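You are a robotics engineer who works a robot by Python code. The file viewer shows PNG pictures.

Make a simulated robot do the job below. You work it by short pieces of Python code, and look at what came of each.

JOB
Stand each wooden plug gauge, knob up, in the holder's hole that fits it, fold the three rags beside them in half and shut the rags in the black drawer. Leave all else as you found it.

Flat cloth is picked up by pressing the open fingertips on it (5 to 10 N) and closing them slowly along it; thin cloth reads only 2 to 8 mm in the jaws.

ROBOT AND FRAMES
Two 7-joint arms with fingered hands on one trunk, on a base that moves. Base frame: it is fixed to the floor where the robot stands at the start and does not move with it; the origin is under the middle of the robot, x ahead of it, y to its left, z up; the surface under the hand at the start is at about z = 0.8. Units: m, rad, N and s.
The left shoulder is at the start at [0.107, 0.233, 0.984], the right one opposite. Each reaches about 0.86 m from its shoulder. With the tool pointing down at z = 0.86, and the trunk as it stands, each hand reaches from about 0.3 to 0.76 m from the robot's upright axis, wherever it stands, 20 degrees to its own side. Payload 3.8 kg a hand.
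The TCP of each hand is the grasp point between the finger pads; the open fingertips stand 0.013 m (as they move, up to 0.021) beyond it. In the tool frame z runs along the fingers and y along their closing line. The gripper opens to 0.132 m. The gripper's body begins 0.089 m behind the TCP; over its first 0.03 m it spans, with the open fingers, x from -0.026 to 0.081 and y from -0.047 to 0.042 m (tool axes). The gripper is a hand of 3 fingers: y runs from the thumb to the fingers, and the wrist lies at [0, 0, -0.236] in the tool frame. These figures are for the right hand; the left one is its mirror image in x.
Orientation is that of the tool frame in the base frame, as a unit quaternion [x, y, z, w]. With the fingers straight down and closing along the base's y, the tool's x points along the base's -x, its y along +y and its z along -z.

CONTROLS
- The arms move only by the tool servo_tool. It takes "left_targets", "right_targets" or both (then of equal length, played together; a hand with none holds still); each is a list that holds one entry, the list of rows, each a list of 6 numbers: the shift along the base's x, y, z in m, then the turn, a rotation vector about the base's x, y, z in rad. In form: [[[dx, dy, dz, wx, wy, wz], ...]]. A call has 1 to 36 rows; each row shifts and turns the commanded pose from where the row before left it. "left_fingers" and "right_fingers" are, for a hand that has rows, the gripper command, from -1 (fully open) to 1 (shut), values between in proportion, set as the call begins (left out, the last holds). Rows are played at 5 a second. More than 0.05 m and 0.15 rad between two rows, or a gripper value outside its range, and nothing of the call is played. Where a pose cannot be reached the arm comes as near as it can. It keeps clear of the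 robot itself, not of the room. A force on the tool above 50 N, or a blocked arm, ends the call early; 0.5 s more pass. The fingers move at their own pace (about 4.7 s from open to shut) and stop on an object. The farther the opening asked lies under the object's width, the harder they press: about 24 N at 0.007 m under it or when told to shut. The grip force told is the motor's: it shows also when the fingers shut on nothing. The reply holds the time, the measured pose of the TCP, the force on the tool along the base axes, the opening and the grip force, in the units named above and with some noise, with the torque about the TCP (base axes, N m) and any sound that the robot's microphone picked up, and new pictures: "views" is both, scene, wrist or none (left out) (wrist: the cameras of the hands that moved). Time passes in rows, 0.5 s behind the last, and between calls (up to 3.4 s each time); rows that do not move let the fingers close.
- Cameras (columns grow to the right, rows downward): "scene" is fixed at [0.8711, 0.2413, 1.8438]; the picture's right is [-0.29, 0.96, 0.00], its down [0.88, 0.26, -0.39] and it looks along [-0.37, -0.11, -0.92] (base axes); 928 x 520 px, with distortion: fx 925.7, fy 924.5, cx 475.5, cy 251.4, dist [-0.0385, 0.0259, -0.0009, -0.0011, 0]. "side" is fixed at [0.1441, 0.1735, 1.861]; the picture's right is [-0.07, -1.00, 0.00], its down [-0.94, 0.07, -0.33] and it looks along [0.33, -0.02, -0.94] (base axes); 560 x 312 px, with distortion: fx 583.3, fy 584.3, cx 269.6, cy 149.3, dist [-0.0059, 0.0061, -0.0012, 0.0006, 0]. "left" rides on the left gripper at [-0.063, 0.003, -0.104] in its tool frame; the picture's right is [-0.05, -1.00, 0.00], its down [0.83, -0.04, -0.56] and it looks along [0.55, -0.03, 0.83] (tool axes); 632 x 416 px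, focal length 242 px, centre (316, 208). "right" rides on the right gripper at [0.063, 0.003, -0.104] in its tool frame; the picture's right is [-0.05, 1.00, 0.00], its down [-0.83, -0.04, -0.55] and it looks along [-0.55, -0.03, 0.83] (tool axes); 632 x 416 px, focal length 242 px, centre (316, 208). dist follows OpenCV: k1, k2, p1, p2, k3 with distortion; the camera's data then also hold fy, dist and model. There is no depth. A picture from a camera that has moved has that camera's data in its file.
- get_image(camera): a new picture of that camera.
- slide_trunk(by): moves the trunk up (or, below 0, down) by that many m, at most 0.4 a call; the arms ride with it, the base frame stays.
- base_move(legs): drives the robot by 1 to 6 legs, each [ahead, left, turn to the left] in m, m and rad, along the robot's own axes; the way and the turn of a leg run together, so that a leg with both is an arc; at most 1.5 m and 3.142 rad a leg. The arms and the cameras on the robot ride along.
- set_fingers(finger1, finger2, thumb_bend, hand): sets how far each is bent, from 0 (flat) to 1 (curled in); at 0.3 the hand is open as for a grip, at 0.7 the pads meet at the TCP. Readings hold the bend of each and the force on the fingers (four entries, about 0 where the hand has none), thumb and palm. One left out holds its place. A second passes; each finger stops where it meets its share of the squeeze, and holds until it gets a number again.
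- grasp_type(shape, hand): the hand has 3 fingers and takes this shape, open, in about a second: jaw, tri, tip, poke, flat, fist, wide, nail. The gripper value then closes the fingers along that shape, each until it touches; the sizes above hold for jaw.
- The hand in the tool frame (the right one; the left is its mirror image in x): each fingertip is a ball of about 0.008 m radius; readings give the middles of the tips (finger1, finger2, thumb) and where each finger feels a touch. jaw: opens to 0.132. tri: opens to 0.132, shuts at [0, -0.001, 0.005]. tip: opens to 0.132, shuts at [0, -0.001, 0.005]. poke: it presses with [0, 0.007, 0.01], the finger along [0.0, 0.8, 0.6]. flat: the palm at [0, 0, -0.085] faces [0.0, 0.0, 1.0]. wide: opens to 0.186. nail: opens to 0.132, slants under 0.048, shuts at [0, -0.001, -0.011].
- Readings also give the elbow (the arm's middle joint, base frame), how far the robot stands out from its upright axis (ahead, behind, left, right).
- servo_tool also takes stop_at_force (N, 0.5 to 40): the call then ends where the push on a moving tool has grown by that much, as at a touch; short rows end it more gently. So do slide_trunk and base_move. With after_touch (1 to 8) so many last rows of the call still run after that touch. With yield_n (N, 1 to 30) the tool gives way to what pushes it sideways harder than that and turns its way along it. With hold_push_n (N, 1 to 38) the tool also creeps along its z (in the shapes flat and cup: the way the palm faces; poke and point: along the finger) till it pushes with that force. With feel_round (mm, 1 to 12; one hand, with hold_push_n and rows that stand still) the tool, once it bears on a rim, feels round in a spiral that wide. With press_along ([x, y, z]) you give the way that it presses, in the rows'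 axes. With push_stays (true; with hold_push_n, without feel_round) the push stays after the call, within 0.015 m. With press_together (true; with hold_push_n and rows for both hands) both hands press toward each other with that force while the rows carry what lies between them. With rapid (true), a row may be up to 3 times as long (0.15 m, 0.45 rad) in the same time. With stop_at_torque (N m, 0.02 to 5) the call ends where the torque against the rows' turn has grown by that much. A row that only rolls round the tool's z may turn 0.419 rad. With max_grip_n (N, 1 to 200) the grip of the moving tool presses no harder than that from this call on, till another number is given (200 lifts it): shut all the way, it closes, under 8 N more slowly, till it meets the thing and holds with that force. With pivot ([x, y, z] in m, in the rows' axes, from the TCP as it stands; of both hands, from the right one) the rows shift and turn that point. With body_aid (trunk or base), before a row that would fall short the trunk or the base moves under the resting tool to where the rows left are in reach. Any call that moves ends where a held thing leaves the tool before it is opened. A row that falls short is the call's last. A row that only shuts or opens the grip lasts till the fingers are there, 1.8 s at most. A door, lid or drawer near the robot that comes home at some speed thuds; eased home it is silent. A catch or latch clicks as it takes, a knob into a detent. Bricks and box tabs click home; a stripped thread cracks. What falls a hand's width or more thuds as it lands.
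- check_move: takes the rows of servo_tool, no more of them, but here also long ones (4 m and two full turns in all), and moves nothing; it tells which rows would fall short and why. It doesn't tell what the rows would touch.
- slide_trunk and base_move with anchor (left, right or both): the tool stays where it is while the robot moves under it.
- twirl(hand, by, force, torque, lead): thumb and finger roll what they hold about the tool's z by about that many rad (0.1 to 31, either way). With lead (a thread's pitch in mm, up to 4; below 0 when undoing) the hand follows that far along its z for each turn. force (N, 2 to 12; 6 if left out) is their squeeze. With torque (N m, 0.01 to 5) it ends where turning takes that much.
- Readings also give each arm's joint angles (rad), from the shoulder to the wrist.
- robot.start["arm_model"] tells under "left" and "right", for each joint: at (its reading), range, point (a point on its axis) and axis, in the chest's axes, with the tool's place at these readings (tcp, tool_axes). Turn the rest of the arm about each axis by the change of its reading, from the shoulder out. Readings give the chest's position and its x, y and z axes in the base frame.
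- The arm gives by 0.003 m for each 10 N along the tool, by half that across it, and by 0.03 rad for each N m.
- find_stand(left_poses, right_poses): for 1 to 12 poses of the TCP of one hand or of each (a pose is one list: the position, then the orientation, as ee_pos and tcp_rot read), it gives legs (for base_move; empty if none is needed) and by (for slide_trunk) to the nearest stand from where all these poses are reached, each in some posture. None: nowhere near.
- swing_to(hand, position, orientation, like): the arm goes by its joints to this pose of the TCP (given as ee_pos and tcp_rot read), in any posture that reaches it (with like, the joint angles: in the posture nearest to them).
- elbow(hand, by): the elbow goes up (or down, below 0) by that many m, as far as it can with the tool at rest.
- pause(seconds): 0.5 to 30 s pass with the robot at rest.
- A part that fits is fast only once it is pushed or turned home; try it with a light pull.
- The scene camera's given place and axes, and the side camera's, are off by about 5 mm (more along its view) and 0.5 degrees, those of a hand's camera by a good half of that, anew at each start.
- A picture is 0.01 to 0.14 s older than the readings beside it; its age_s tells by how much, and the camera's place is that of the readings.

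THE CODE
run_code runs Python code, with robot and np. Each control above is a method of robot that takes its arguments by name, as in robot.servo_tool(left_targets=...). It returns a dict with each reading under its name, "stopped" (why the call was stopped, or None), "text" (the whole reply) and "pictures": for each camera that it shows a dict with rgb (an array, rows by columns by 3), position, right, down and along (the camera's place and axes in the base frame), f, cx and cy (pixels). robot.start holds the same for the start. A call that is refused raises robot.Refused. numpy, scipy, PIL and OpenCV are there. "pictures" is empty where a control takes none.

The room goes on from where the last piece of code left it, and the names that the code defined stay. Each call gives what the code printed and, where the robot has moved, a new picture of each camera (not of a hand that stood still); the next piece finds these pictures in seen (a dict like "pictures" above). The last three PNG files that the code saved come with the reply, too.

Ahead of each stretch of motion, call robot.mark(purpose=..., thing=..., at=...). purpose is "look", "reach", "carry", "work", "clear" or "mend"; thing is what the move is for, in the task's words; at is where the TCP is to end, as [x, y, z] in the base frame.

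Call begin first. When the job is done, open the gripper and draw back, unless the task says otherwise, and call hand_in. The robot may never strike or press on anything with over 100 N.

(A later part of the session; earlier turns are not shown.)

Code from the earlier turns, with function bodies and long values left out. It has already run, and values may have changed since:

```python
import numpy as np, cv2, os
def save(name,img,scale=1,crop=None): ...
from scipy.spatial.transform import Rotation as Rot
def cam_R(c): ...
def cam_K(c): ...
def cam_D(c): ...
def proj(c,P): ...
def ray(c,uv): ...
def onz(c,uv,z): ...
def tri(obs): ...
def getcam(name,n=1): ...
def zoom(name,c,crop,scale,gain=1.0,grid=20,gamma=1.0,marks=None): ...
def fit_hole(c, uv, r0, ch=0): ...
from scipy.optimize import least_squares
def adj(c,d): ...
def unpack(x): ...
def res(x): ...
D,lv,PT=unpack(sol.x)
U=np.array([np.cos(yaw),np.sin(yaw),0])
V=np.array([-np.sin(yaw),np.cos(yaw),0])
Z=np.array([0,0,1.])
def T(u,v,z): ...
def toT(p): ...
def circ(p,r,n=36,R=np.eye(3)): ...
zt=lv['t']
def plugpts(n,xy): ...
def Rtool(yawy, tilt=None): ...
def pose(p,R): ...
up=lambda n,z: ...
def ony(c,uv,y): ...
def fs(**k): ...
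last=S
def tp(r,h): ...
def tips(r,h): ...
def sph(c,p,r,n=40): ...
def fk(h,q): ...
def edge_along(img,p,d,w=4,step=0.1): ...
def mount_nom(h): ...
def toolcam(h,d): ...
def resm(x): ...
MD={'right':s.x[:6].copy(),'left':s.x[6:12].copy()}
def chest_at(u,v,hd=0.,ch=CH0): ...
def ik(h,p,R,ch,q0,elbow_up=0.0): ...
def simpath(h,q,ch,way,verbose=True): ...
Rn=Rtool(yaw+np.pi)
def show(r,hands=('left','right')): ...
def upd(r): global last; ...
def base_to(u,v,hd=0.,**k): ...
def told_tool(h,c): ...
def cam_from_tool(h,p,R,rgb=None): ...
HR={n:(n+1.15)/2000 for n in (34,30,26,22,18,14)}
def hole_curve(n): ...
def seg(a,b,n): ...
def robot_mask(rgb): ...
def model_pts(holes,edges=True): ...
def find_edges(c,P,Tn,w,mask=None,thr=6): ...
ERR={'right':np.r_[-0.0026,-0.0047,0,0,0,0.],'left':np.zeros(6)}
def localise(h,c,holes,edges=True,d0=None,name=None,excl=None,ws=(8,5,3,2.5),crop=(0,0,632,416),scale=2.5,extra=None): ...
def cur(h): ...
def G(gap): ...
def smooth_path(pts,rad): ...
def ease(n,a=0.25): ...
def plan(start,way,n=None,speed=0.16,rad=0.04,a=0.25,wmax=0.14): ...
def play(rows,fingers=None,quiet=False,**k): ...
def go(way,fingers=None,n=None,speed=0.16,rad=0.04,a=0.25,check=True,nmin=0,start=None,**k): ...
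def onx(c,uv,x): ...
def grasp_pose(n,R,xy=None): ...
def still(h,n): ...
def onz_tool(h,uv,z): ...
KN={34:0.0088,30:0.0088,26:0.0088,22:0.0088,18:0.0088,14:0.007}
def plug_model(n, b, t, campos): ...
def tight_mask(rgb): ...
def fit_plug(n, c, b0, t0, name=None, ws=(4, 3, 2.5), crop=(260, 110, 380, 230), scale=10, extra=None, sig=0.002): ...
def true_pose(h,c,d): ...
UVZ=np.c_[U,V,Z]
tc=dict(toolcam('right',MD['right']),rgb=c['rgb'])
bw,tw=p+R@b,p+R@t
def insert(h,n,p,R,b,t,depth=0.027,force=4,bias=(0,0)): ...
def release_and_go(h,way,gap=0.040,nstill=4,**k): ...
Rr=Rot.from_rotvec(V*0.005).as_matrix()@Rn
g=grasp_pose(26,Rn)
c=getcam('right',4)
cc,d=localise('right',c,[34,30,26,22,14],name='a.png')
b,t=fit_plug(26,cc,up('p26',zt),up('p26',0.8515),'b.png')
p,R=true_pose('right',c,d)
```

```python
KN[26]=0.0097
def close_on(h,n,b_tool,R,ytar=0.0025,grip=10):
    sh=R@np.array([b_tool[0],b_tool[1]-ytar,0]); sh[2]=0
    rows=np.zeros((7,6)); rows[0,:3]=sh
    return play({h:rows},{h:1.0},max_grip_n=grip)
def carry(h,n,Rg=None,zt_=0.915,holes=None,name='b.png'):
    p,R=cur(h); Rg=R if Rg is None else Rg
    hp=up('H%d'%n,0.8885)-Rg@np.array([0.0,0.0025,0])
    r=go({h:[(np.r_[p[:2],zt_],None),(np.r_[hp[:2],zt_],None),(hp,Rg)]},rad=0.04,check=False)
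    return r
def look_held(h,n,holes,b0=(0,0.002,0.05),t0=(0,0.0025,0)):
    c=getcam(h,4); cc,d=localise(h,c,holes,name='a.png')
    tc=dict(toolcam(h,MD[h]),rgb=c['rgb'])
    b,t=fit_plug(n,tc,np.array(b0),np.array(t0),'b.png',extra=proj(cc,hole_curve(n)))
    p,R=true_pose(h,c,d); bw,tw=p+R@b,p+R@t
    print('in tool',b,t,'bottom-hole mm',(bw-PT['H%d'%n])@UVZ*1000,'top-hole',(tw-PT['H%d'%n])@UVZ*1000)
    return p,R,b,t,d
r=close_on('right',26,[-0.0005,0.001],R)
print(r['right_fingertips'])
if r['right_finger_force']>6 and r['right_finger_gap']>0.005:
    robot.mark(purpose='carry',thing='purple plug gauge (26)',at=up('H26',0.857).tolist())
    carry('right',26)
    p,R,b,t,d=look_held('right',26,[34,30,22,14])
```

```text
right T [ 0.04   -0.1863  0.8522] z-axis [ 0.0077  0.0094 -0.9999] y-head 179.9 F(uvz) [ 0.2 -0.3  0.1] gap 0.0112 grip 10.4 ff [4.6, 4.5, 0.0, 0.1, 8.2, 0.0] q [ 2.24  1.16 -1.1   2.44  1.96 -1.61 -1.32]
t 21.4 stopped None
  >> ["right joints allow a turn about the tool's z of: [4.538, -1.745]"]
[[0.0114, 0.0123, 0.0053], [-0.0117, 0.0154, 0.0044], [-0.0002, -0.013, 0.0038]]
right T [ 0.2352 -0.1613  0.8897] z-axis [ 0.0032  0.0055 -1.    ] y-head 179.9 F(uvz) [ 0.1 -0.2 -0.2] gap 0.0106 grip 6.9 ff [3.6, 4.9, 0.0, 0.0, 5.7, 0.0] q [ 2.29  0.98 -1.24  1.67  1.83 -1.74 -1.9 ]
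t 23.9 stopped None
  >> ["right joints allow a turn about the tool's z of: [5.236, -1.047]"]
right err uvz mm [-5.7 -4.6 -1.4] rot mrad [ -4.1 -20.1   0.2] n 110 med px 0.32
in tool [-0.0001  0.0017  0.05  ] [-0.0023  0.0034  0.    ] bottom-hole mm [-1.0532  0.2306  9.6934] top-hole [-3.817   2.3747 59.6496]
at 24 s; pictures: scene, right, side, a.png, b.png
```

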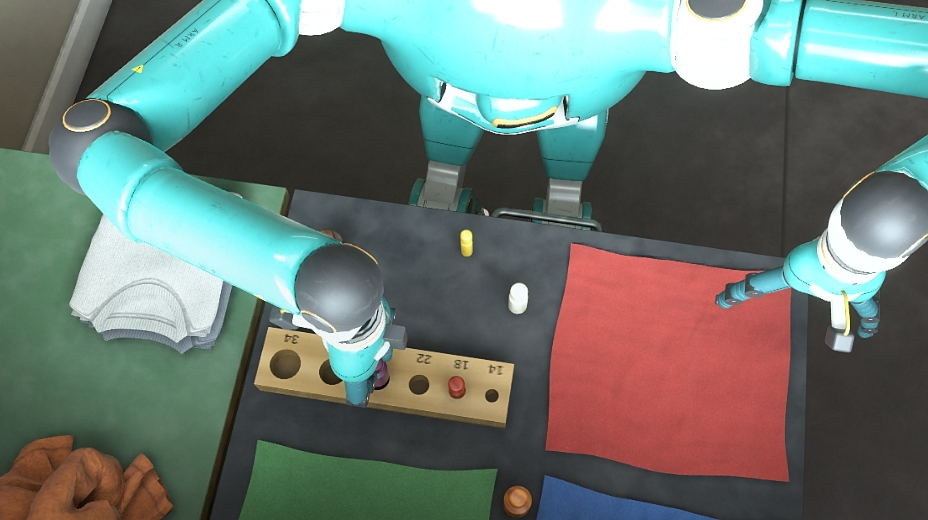

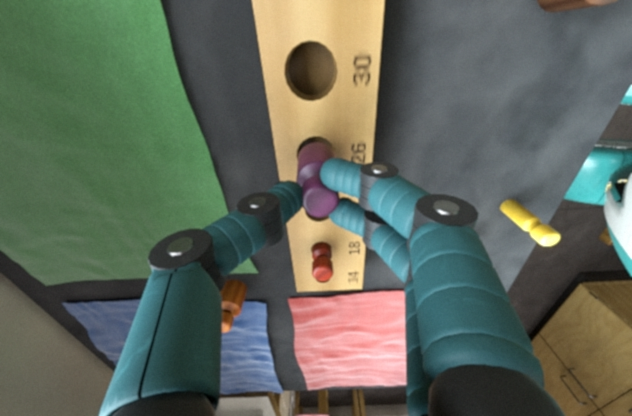

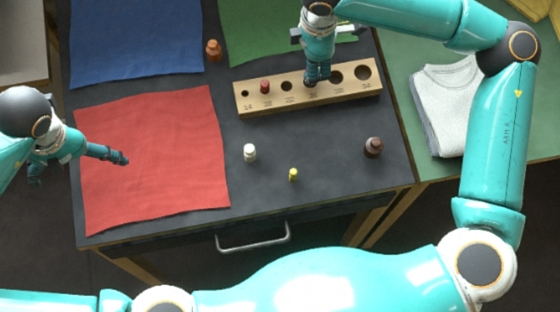

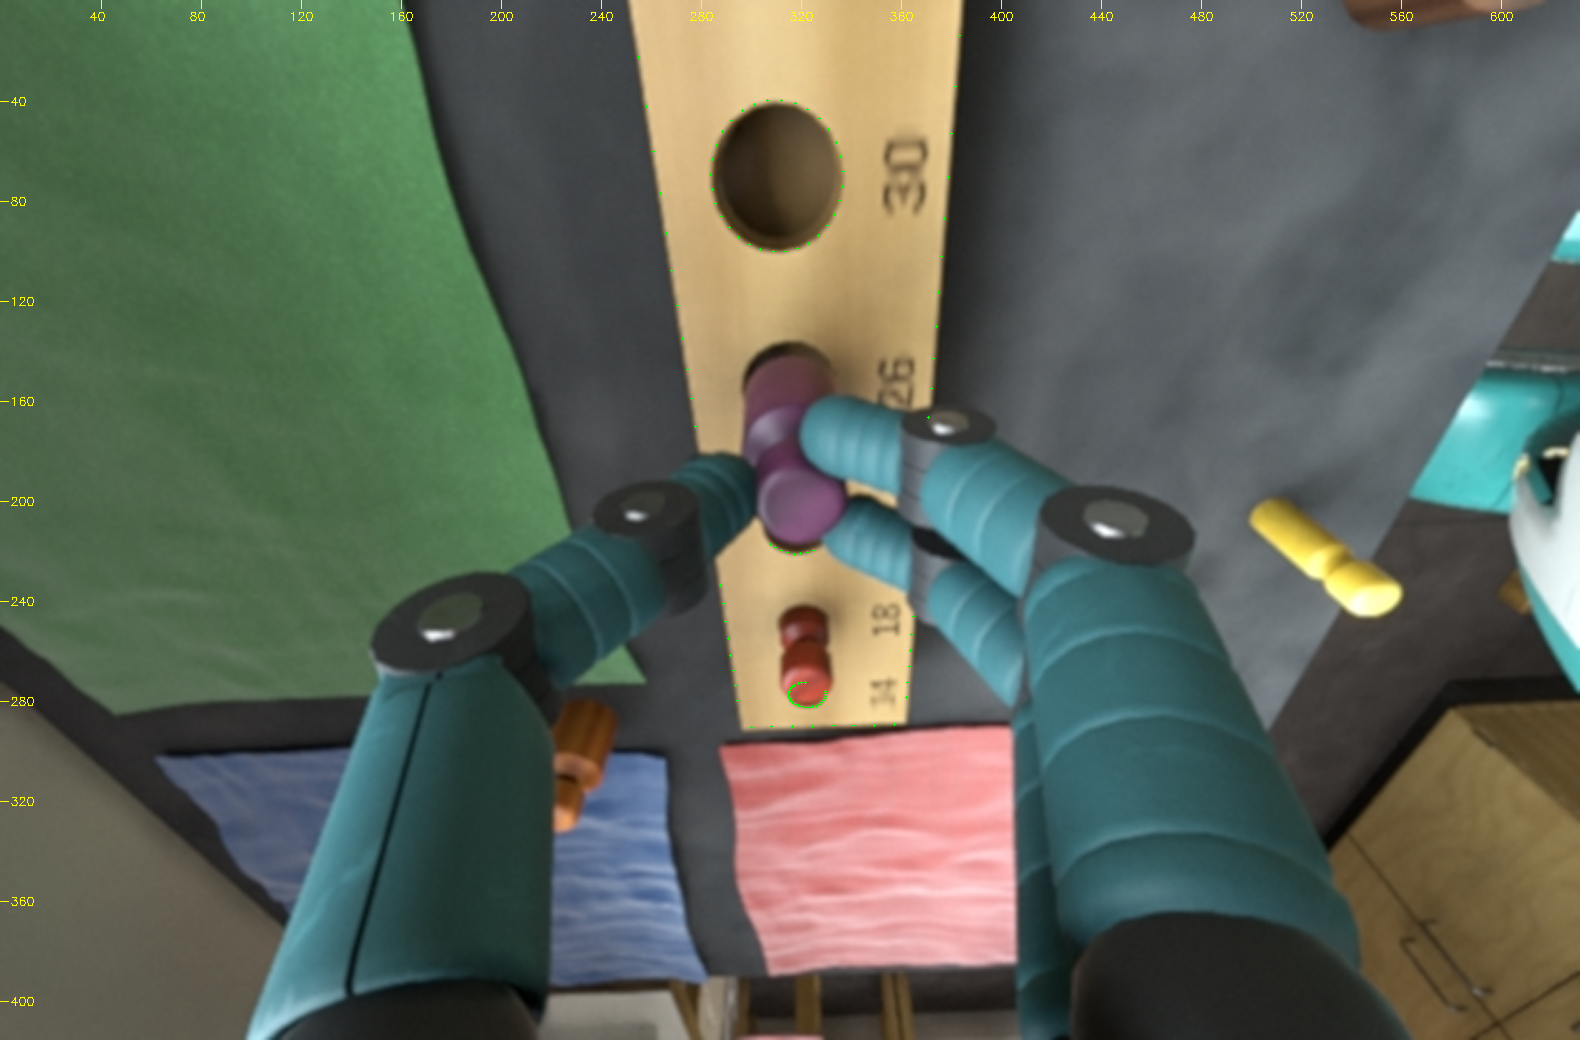

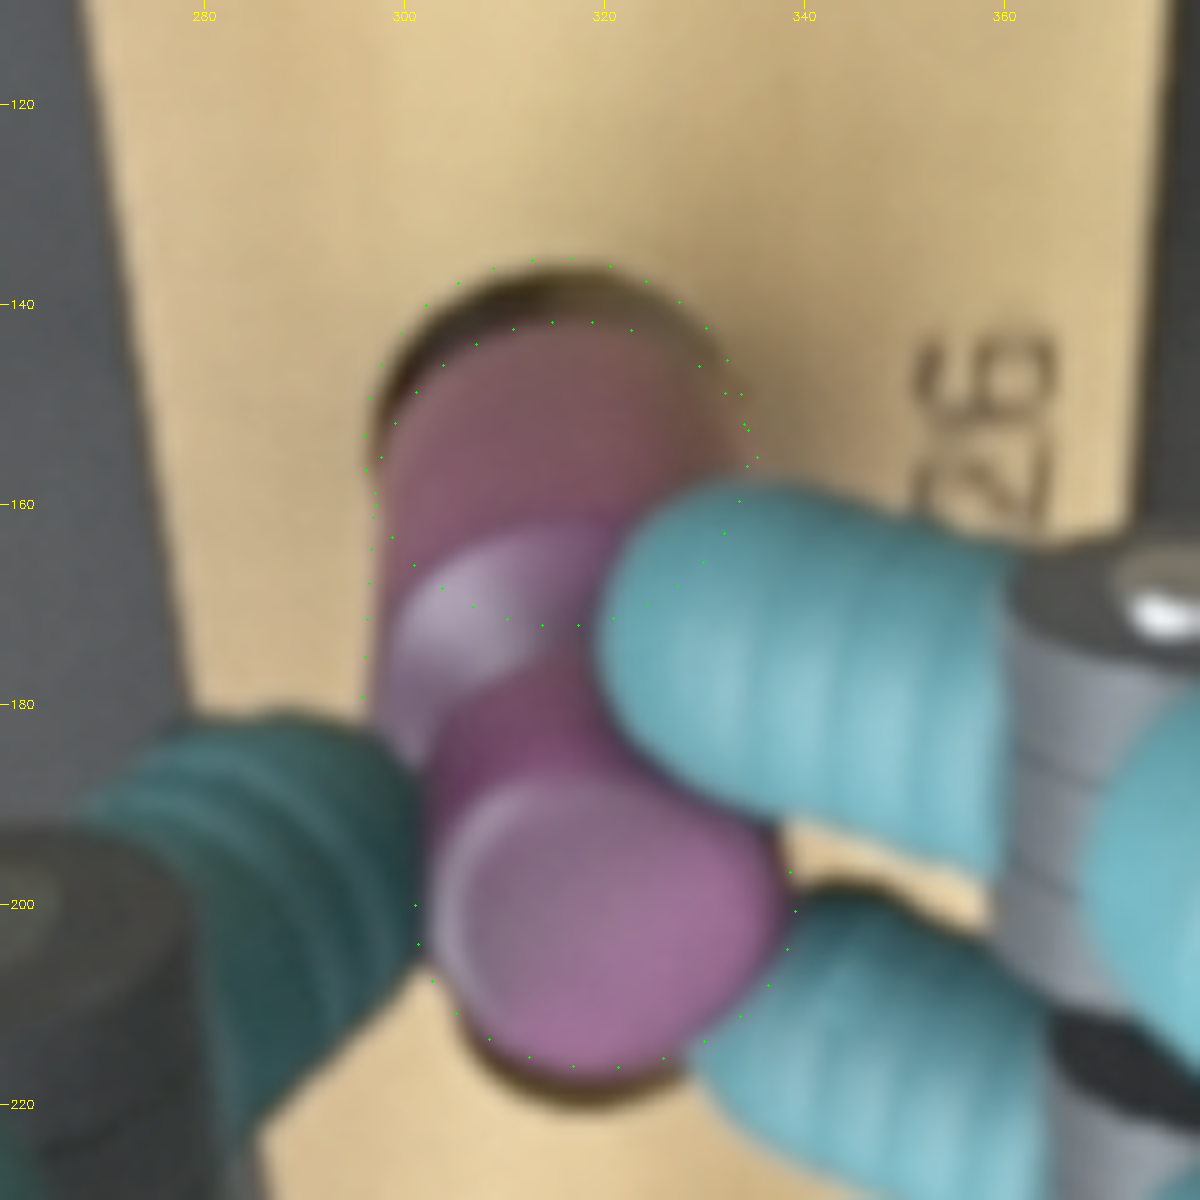

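```python
ERR['right']=np.r_[UVZ@np.array([-0.0033,-0.0046,-0.0016]),UVZ@np.array([-0.002,0.010,-0.002])]
RS={'right':0.001,'left':0.005}
def localise(h,c,holes,edges=True,d0=None,name=None,ws=(8,5,3,2.5),crop=(0,0,632,416),scale=2.5,extra=None,rs=None):
    p,R=told_tool(h,c); P,Tn,G_=model_pts(holes,edges); mask=robot_mask(c['rgb']); rs=rs or RS[h]
    if extra is not None: P=np.vstack([P.reshape(-1,3),extra[0]]); Tn=np.vstack([Tn.reshape(-1,3),extra[1]])
    d=np.array(ERR[h] if d0 is None else d0,float); dp=d.copy()
    mk=lambda d:cam_from_tool(h,p+d[:3],Rot.from_rotvec(d[3:]).as_matrix()@R,c['rgb'])
    for w in ws:
        e,nrm,ok=find_edges(mk(d),P,Tn,w,mask,thr=12)
        def f(x):
            r=((proj(mk(x),P[ok])-e[ok])*nrm[ok]).sum(1)/(w/4); r=np.sign(r)*np.sqrt(np.log1p(r*r))
            return np.r_[r,(x[:3]-dp[:3])/0.003,(x[3:]-dp[3:])/rs]
        d=least_squares(f,d,x_scale=0.001).x
    cc=mk(d); rr=((proj(cc,P[ok])-e[ok])*nrm[ok]).sum(1)
    print(h,'err uvz mm',np.round(d[:3]@UVZ*1000,1),'rot mrad',np.round(d[3:]@UVZ*1000,1),'n',ok.sum(),'med px',np.round(np.median(abs(rr)),2))
    if name: zoom(name,cc,crop,scale,marks=proj(cc,P[ok]),grid=40)
    return cc,d
p,R,b,t,d=look_held('right',26,[34,30,22])
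r=insert('right',26,p,R,b,t)
os.remove('a.png'); c=getcam('right',2); zoom('b.png',c,(240,100,420,240),5,gamma=0.8)
```

```text
right err uvz mm [-3.7 -4.7 -2. ] rot mrad [-2.5  9.9 -1.6] n 86 med px 0.34
in tool [-0.0001  0.0016  0.05  ] [-0.0023  0.0034  0.    ] bottom-hole mm [-0.4702  0.1698  9.0978] top-hole [-1.8399  2.1981 59.1186]
right T [ 0.2369 -0.1632  0.8586] z-axis [-0.0211  0.0453 -0.9988] y-head -180.0 F(uvz) [-0.  -0.2 -1. ] gap 0.0112 grip 9.5 ff [4.3, 6.6, 0.0, 0.2, 8.3, 0.0] q [ 2.21  1.   -1.23  1.7   1.81 -1.68 -1.92]
t 26.5 stopped stopped in row 10 (right hand): the force on the tool changed by as much as was asked; the commanded pose now lies on the row's line, as far along as the tool got
  >> ["right joints allow a turn about the tool's z of: [5.061, -1.047]", "stopped in row 10 (right hand): the force on the tool changed by as much as was asked; the commanded pose now lies on the row's line, as far along as the tool got"]
foot below the rim, mm 22.0
at 27 s; pictures: scene, right, side, b.png
```

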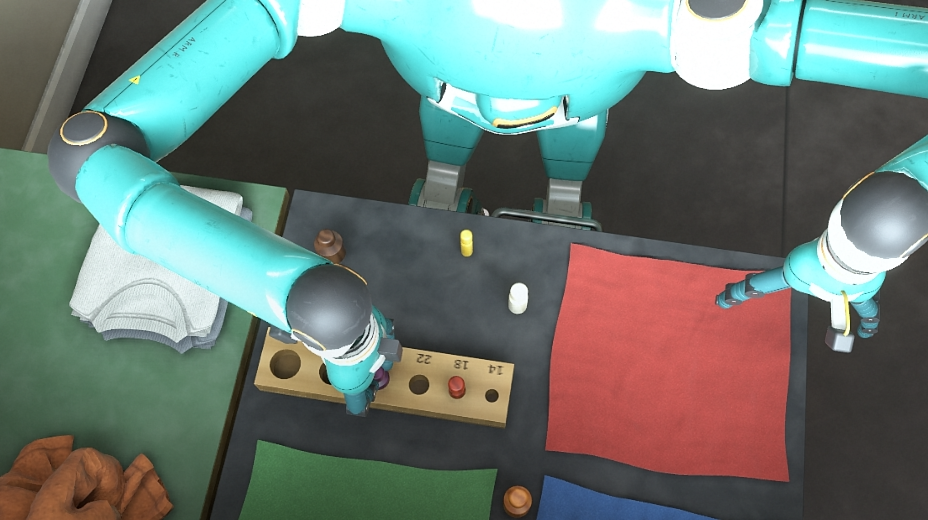

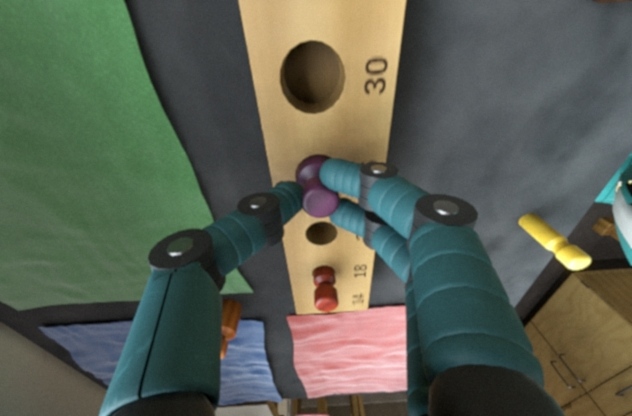

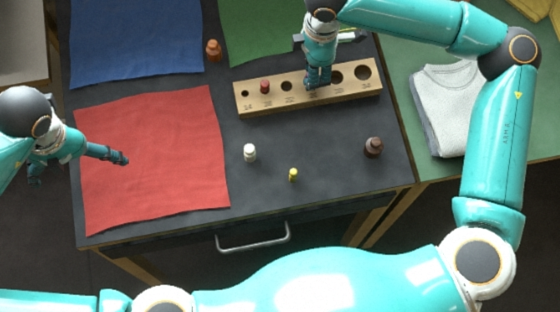

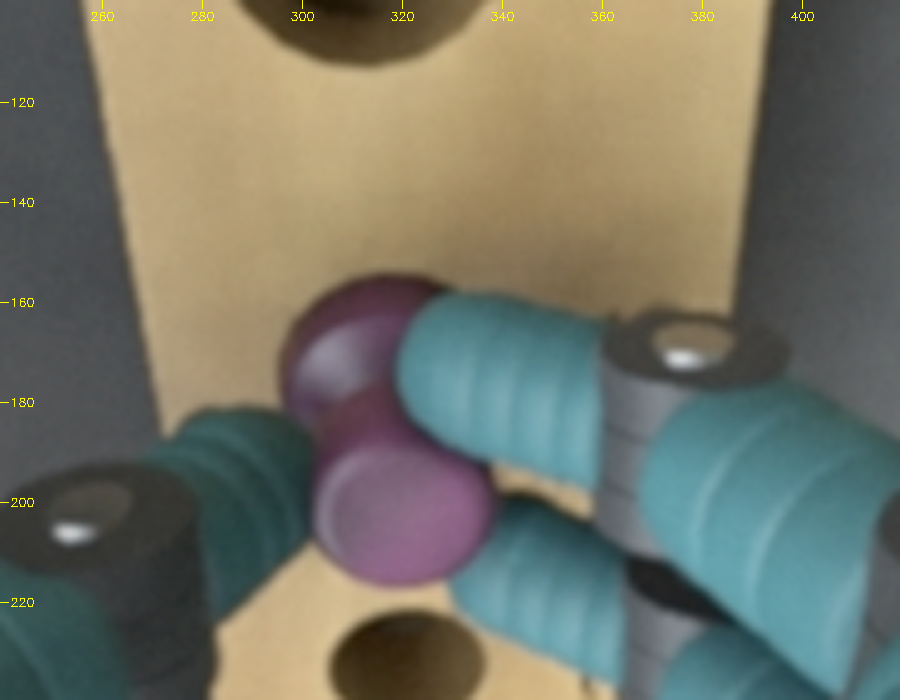

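```python
def release(h,name,n):
    robot.mark(purpose='clear',thing=name,at=up('H%d'%n,0.90).tolist())
    return play(still(h,2),{h:G(0.040)},quiet=True)
def reach_plug(h,n,name,Rr,holes,first_up=0.047):
    g=grasp_pose(n,Rn); p,R=cur(h)
    robot.mark(purpose='reach',thing=name,at=g.tolist())
    r=go({h:[(p+Z*first_up,None),(np.r_[g[:2],0.90],Rr),(g,Rr)]},rad=0.03,check=False)
    return look_plug(h,n,holes)
def look_plug(h,n,holes):
    c=getcam(h,4); cc,d=localise(h,c,holes,name='a.png')
    b,t=fit_plug(n,cc,up('p%d'%n,zt),up('p%d'%n,0.8515),'b.png')
    p,R=true_pose(h,c,d); print('TCP',toT(p),'plug in tool',R.T@(b-p),R.T@(t-p),(t-PT['p%d'%n])@UVZ)
    return p,R,R.T@(b-p),R.T@(t-p),d
release('right','purple plug gauge (26)',26)
p,R,b,t,d=reach_plug('right',34,'brown plug gauge (34)',Rr,[34,30,22])
```

```text
>> ["right joints allow a turn about the tool's z of: [5.061, -1.047]"]
right T [ 0.0831 -0.2522  0.8516] z-axis [ 0.0058  0.0025 -1.    ] y-head -179.7 F(uvz) [ 0.   0.1 -0.1] gap 0.04 grip 0.0 ff [0.0, 0.0, 0.0, 0.0, 0.1, 0.1] q [ 2.17  1.41 -1.13  2.38  1.94 -1.62 -1.65]
t 30.3 stopped None
  >> ["right joints allow a turn about the tool's z of: [4.712, -1.396]"]
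right err uvz mm [-5.  -5.3 -0.8] rot mrad [-2.  10.  -2.2] n 95 med px 0.4
TCP [ 0.0788 -0.2568  0.8514] plug in tool [-0.0008  0.0019  0.05  ] [-0.0022  0.0019 -0.0001] [-0.0016  0.0008  0.    ]
at 30 s; pictures: scene, right, side, a.png, b.png
```

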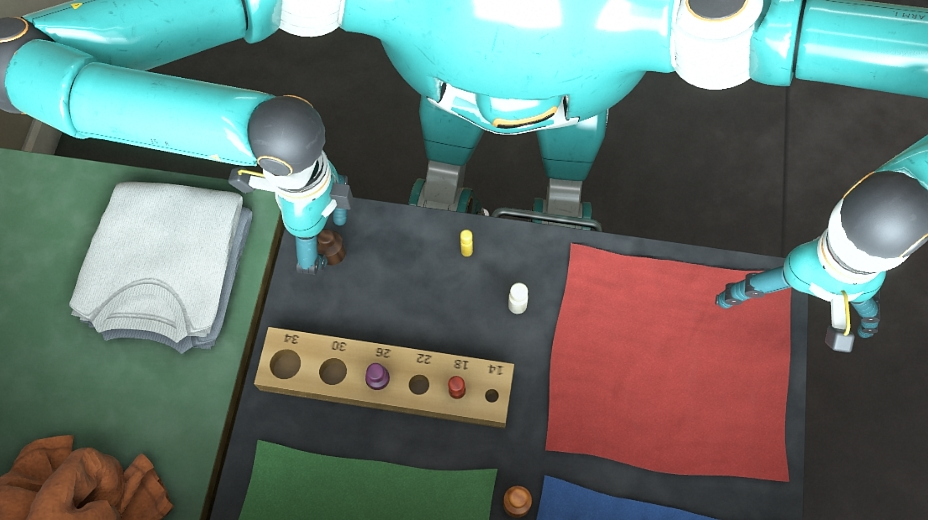

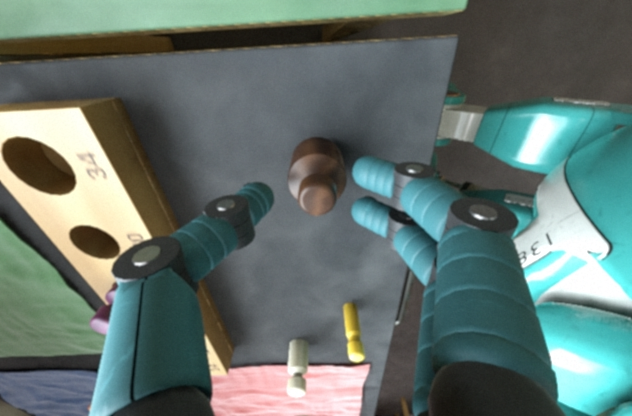

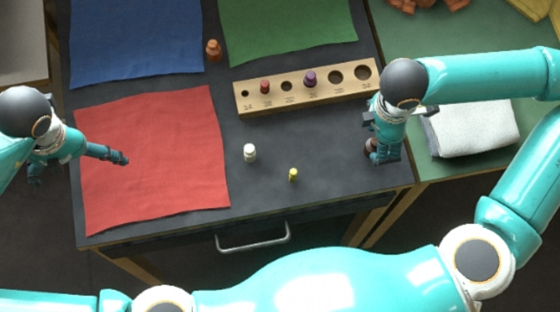

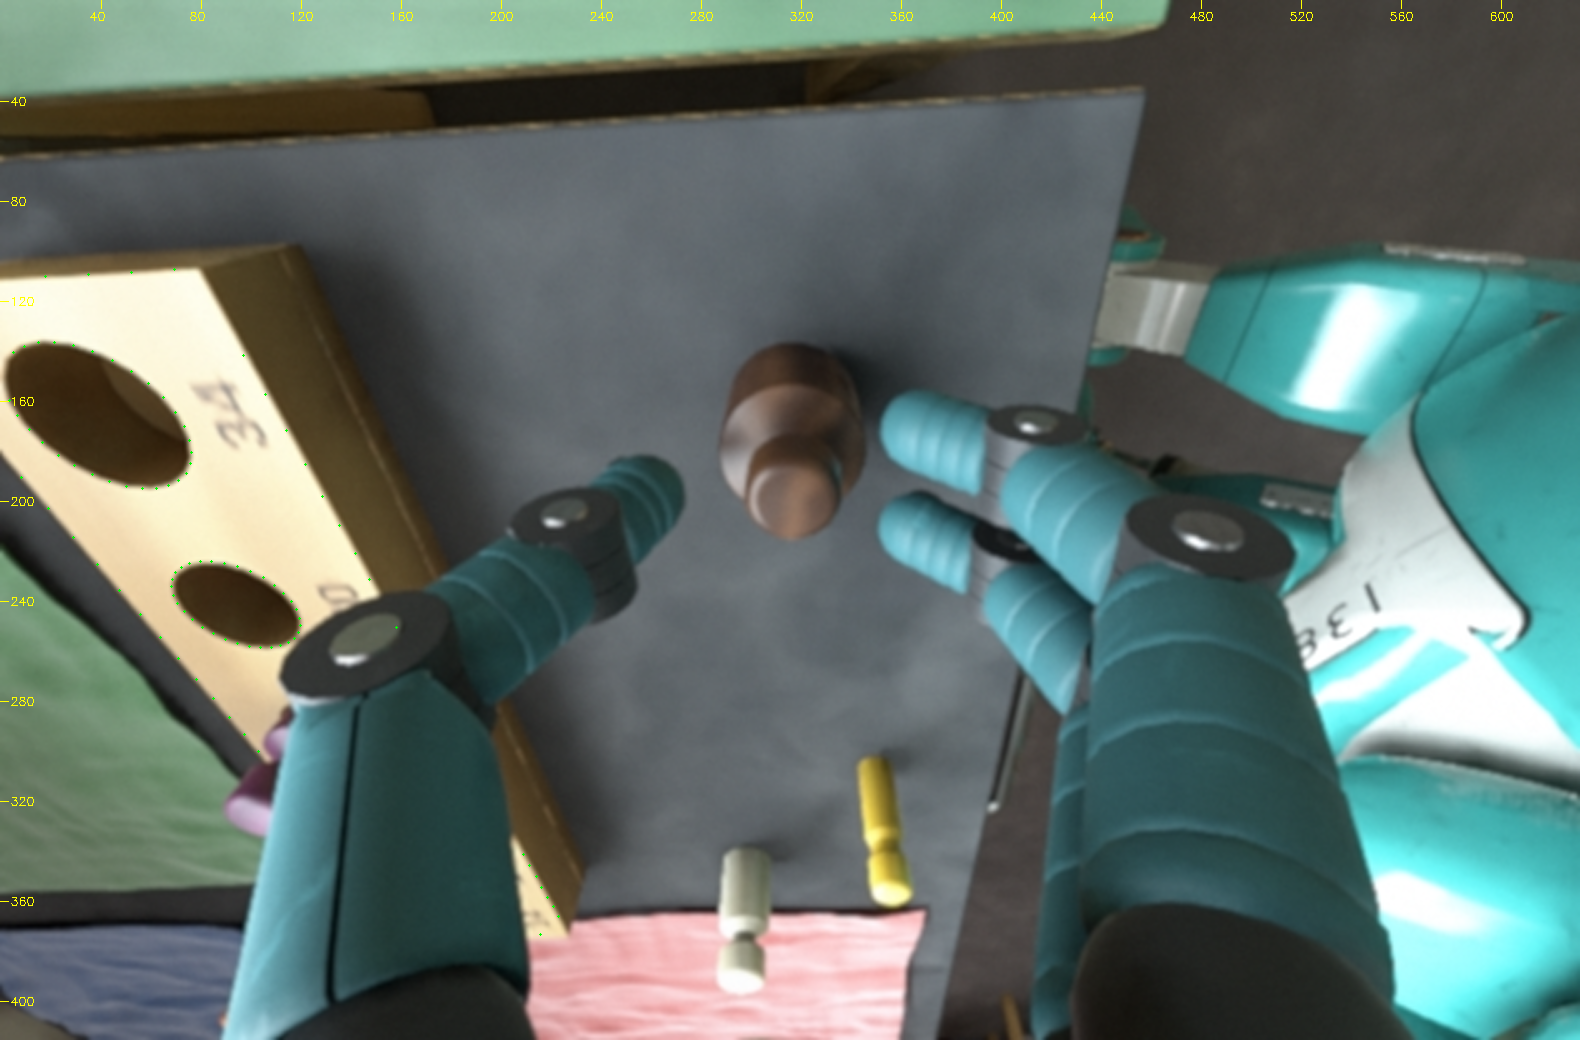

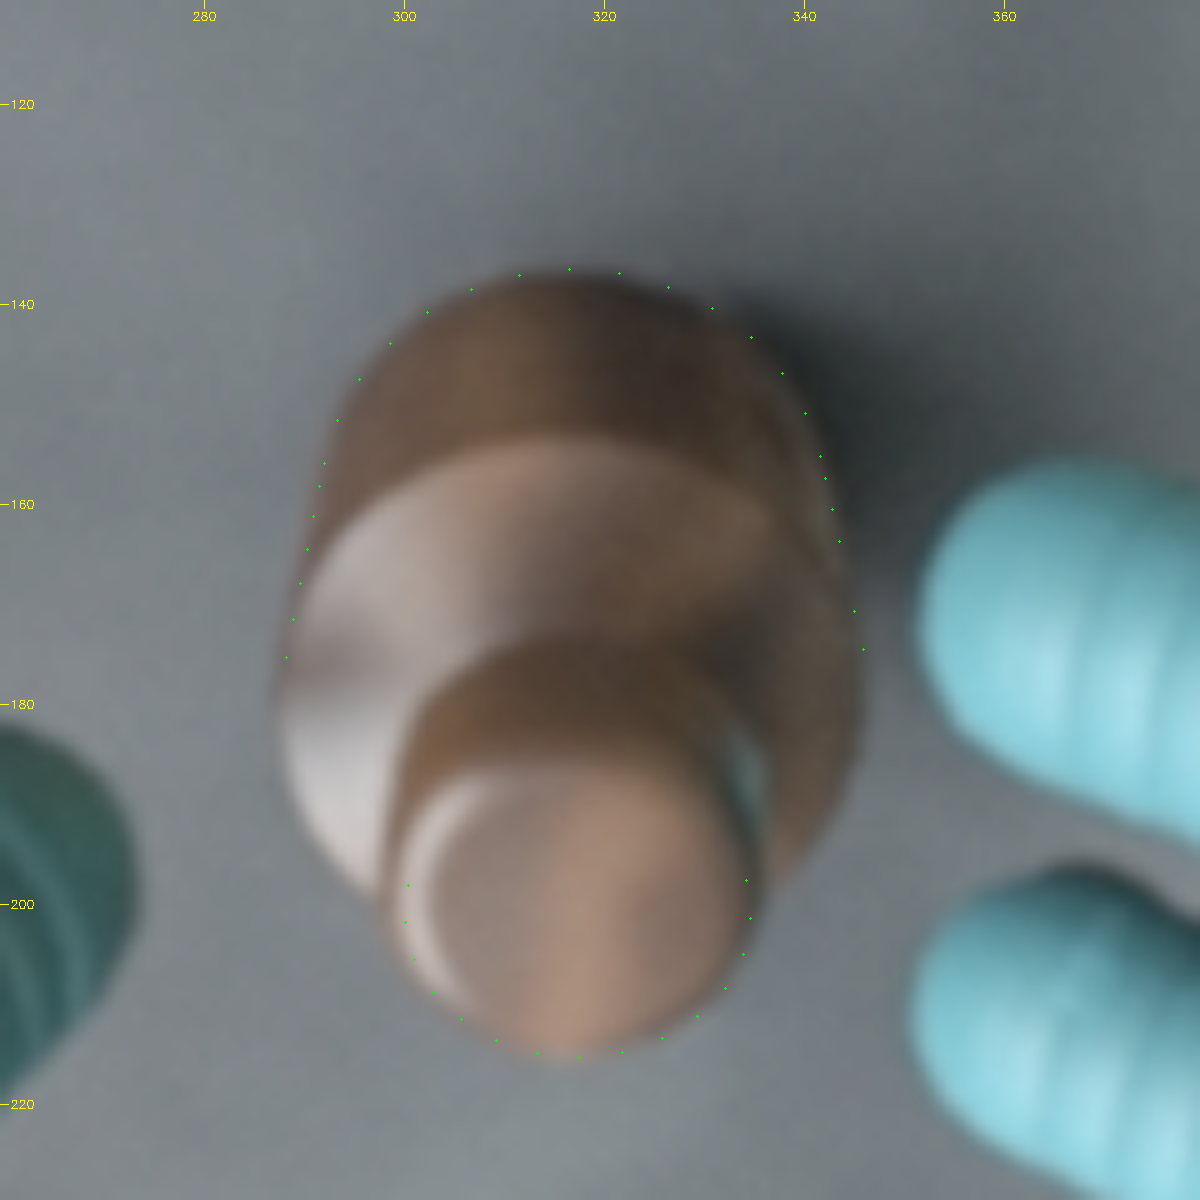

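```python
KN[34]=KN[30]=KN[22]=0.0095
r=close_on('right',34,[-0.0014,0.002],R)
print(r['right_fingertips'])
if r['right_finger_force']>6 and r['right_finger_gap']>0.005:
    robot.mark(purpose='carry',thing='brown plug gauge (34)',at=up('H34',0.857).tolist())
    carry('right',34,zt_=0.905)
    p,R,b,t,d=look_held('right',34,[30,22])
```

```text
right T [ 0.0839 -0.2505  0.8514] z-axis [ 0.0058  0.0025 -1.    ] y-head -179.7 F(uvz) [ 0.1 -0.2 -0.3] gap 0.0102 grip 10.1 ff [6.3, 4.3, 0.0, 0.0, 9.0, 0.1] q [ 2.17  1.41 -1.13  2.38  1.94 -1.62 -1.65]
t 32.2 stopped None
  >> ["right joints allow a turn about the tool's z of: [4.712, -1.396]"]
[[0.0114, 0.0136, 0.0052], [-0.0122, 0.0117, 0.0053], [0.0006, -0.0123, 0.0044]]
right T [ 0.2357 -0.268   0.8892] z-axis [ 0.007  -0.0018 -1.    ] y-head -179.7 F(uvz) [-0.  -0.2 -0.5] gap 0.0106 grip 10.0 ff [6.8, 4.8, 0.0, 0.0, 9.6, 0.1] q [ 2.2   1.25 -1.18  1.78  1.83 -1.77 -2.08]
t 34.3 stopped None
  >> ["right joints allow a turn about the tool's z of: [5.061, -0.873]"]
right err uvz mm [-4.4 -5.2 -1.1] rot mrad [-2.1  9.9 -1.9] n 95 med px 0.4
in tool [0.0028 0.0014 0.05  ] [-0.0002  0.0031  0.    ] bottom-hole mm [-0.0643 -3.5229  9.6623] top-hole [-1.5192 -0.3998 59.6625]
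at 34 s; pictures: scene, right, side, a.png, b.png
```

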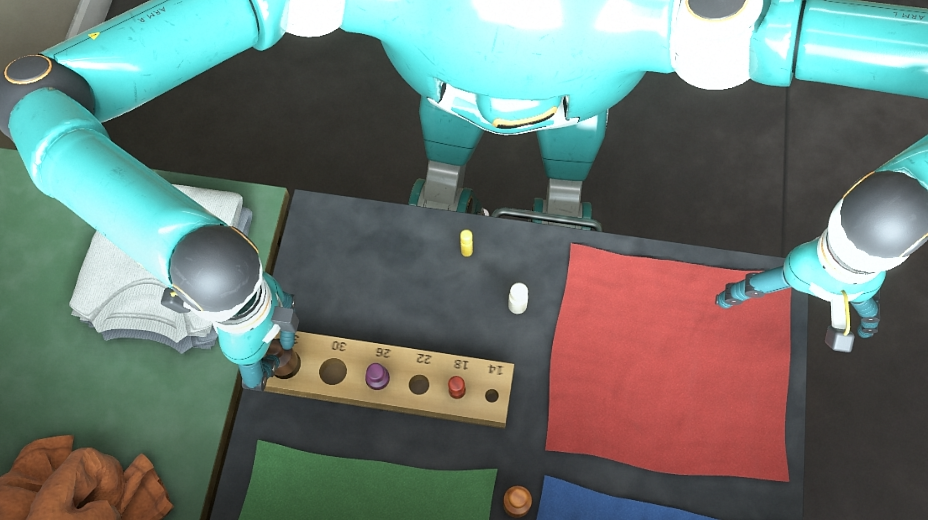

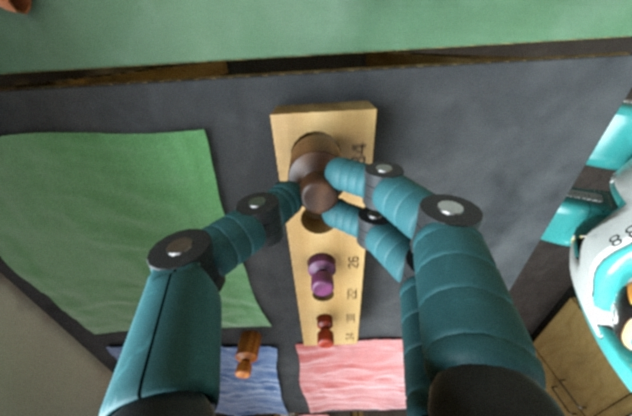

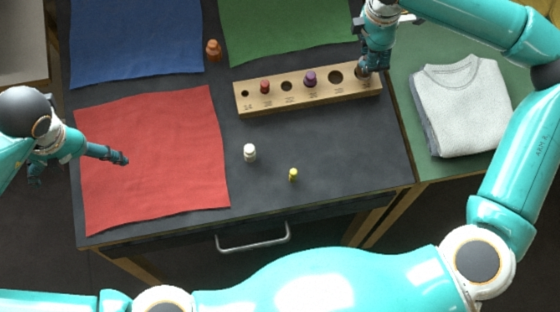

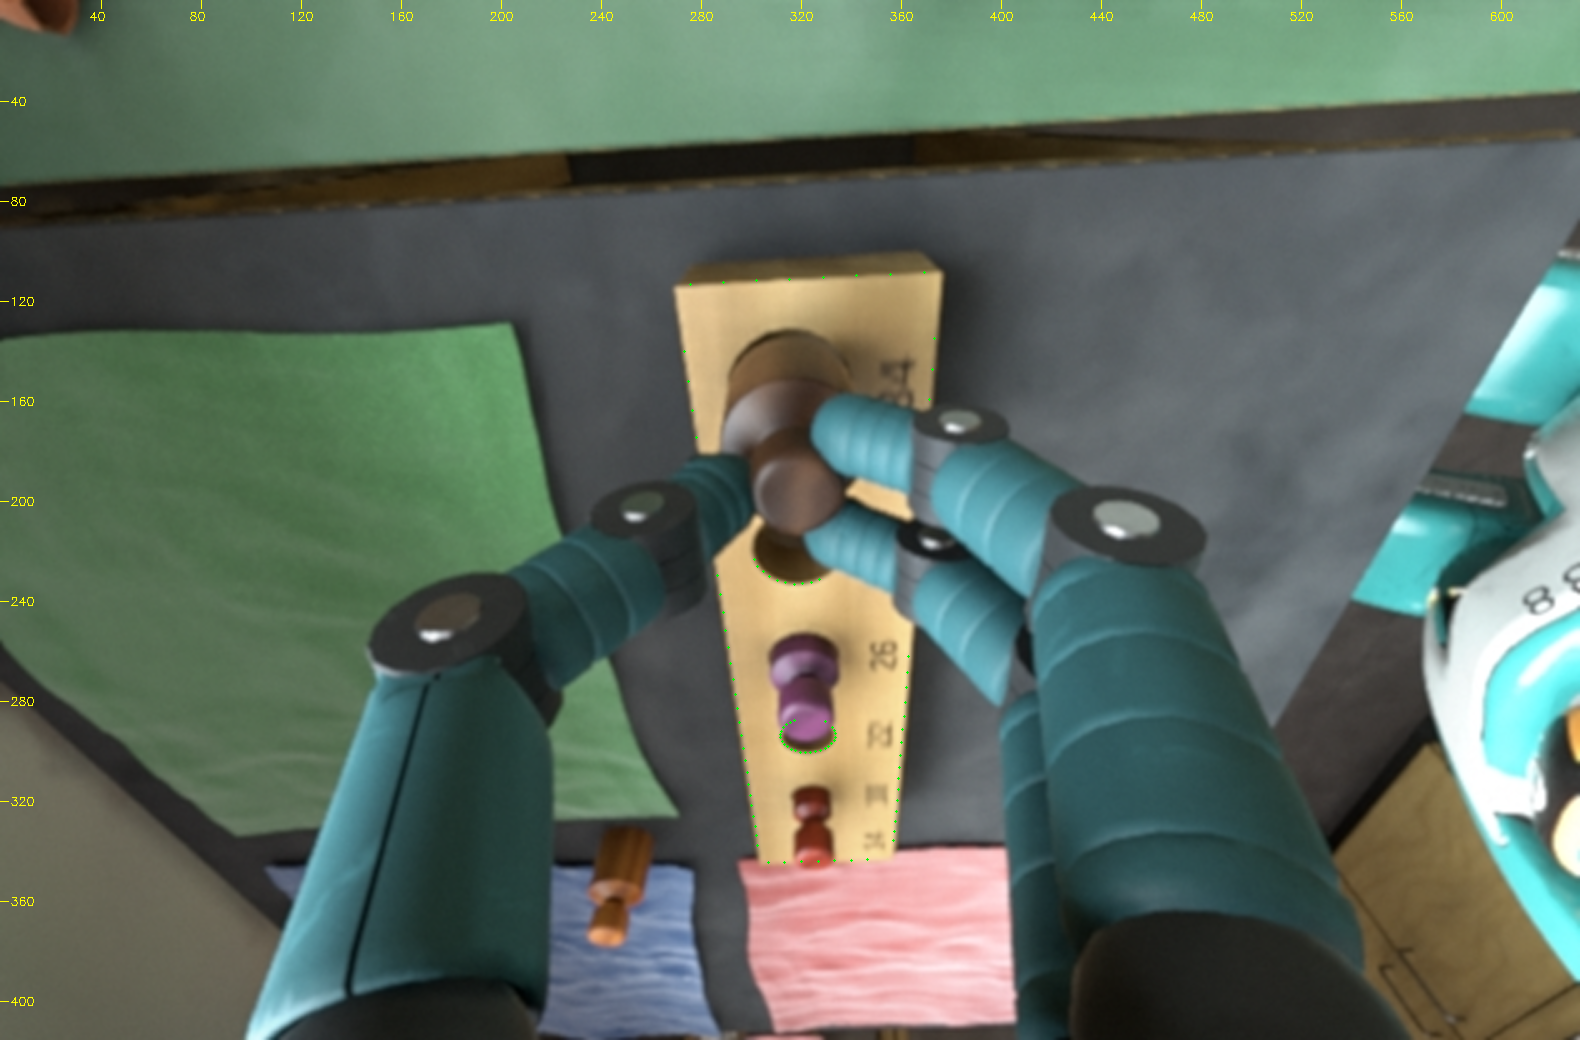

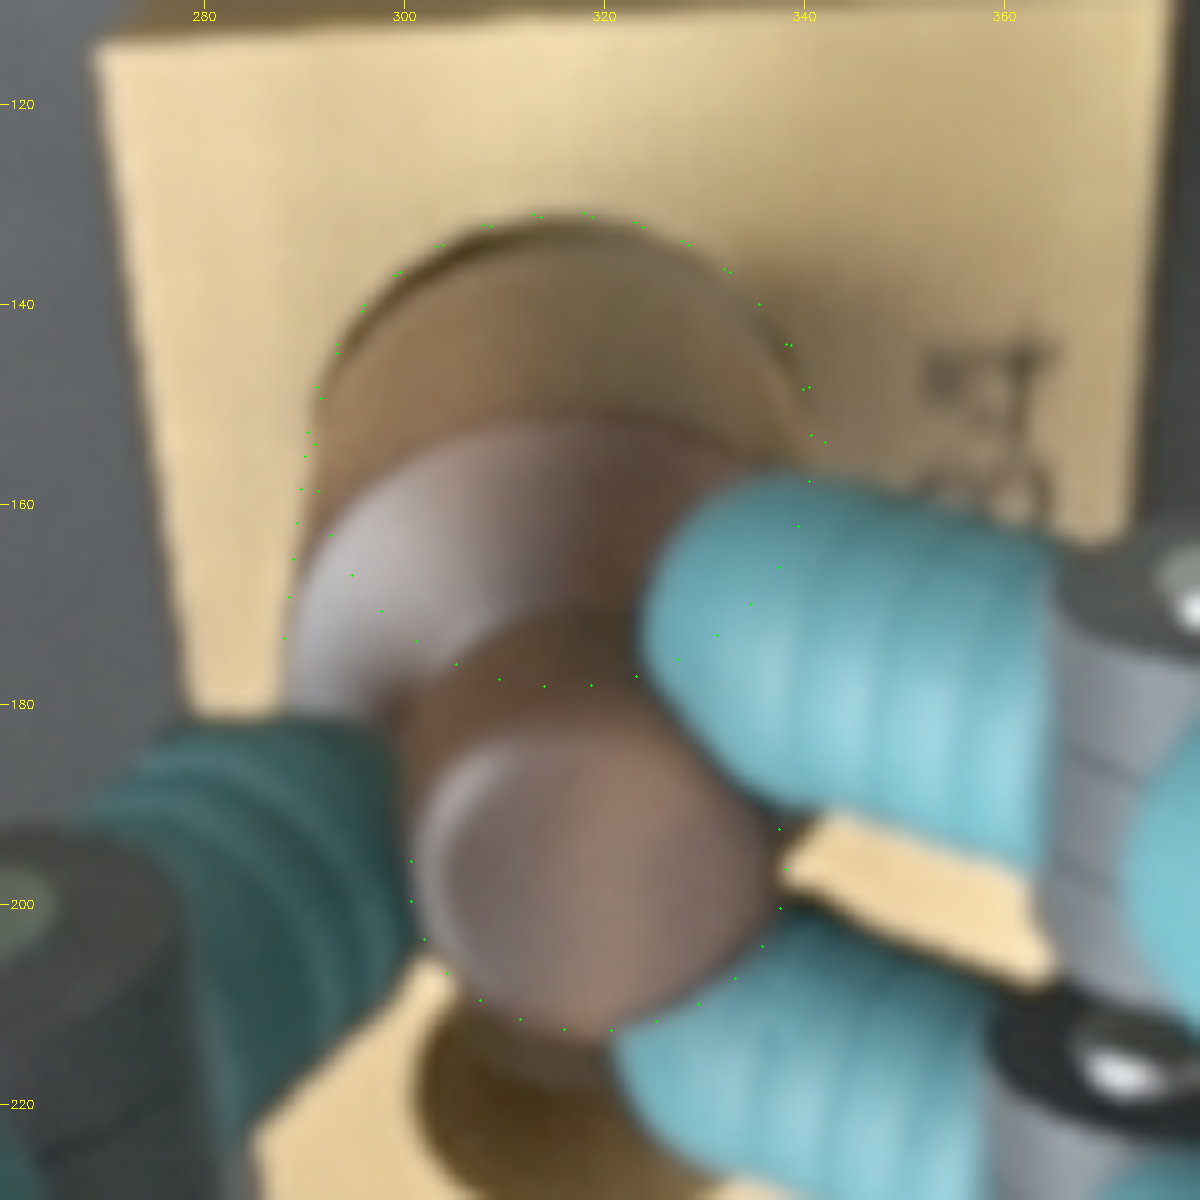

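```python
b=np.array([0.0007,0.0018,0.05]); t=np.array([0.0001,0.003,0.0])
tc=toolcam('right',MD['right']); print(proj(tc,plug_model(34,b,t,tc['position'])[0][[3,5,7,9,11]]))
print((p+R@b-PT['H34'])@UVZ*1000)
r=insert('right',34,p,R,b,t)
c=getcam('right',2); zoom('b.png',c,(240,100,420,240),5,gamma=0.8)
```

```text
[[333.2225 139.6959]
 [324.6713 135.136 ]
 [314.8041 134.0224]
 [305.2018 136.571 ]
 [297.3914 142.3244]]
[-0.4583 -1.4527  9.6593]
right T [ 0.2367 -0.2663  0.8585] z-axis [-0.0147  0.0137 -0.9998] y-head -179.9 F(uvz) [-0.  -0.2 -0.1] gap 0.0106 grip 10.2 ff [7.7, 4.8, 0.0, 0.1, 9.7, 0.0] q [ 2.13  1.25 -1.18  1.79  1.8  -1.72 -2.09]
t 36.9 stopped stopped in row 10 (right hand): the force on the tool changed by as much as was asked; the commanded pose now lies on the row's line, as far along as the tool got
  >> ["right joints allow a turn about the tool's z of: [5.061, -0.873]", "stopped in row 10 (right hand): the force on the tool changed by as much as was asked; the commanded pose now lies on the row's line, as far along as the tool got"]
foot below the rim, mm 21.0
at 37 s; pictures: scene, right, side, b.png
```

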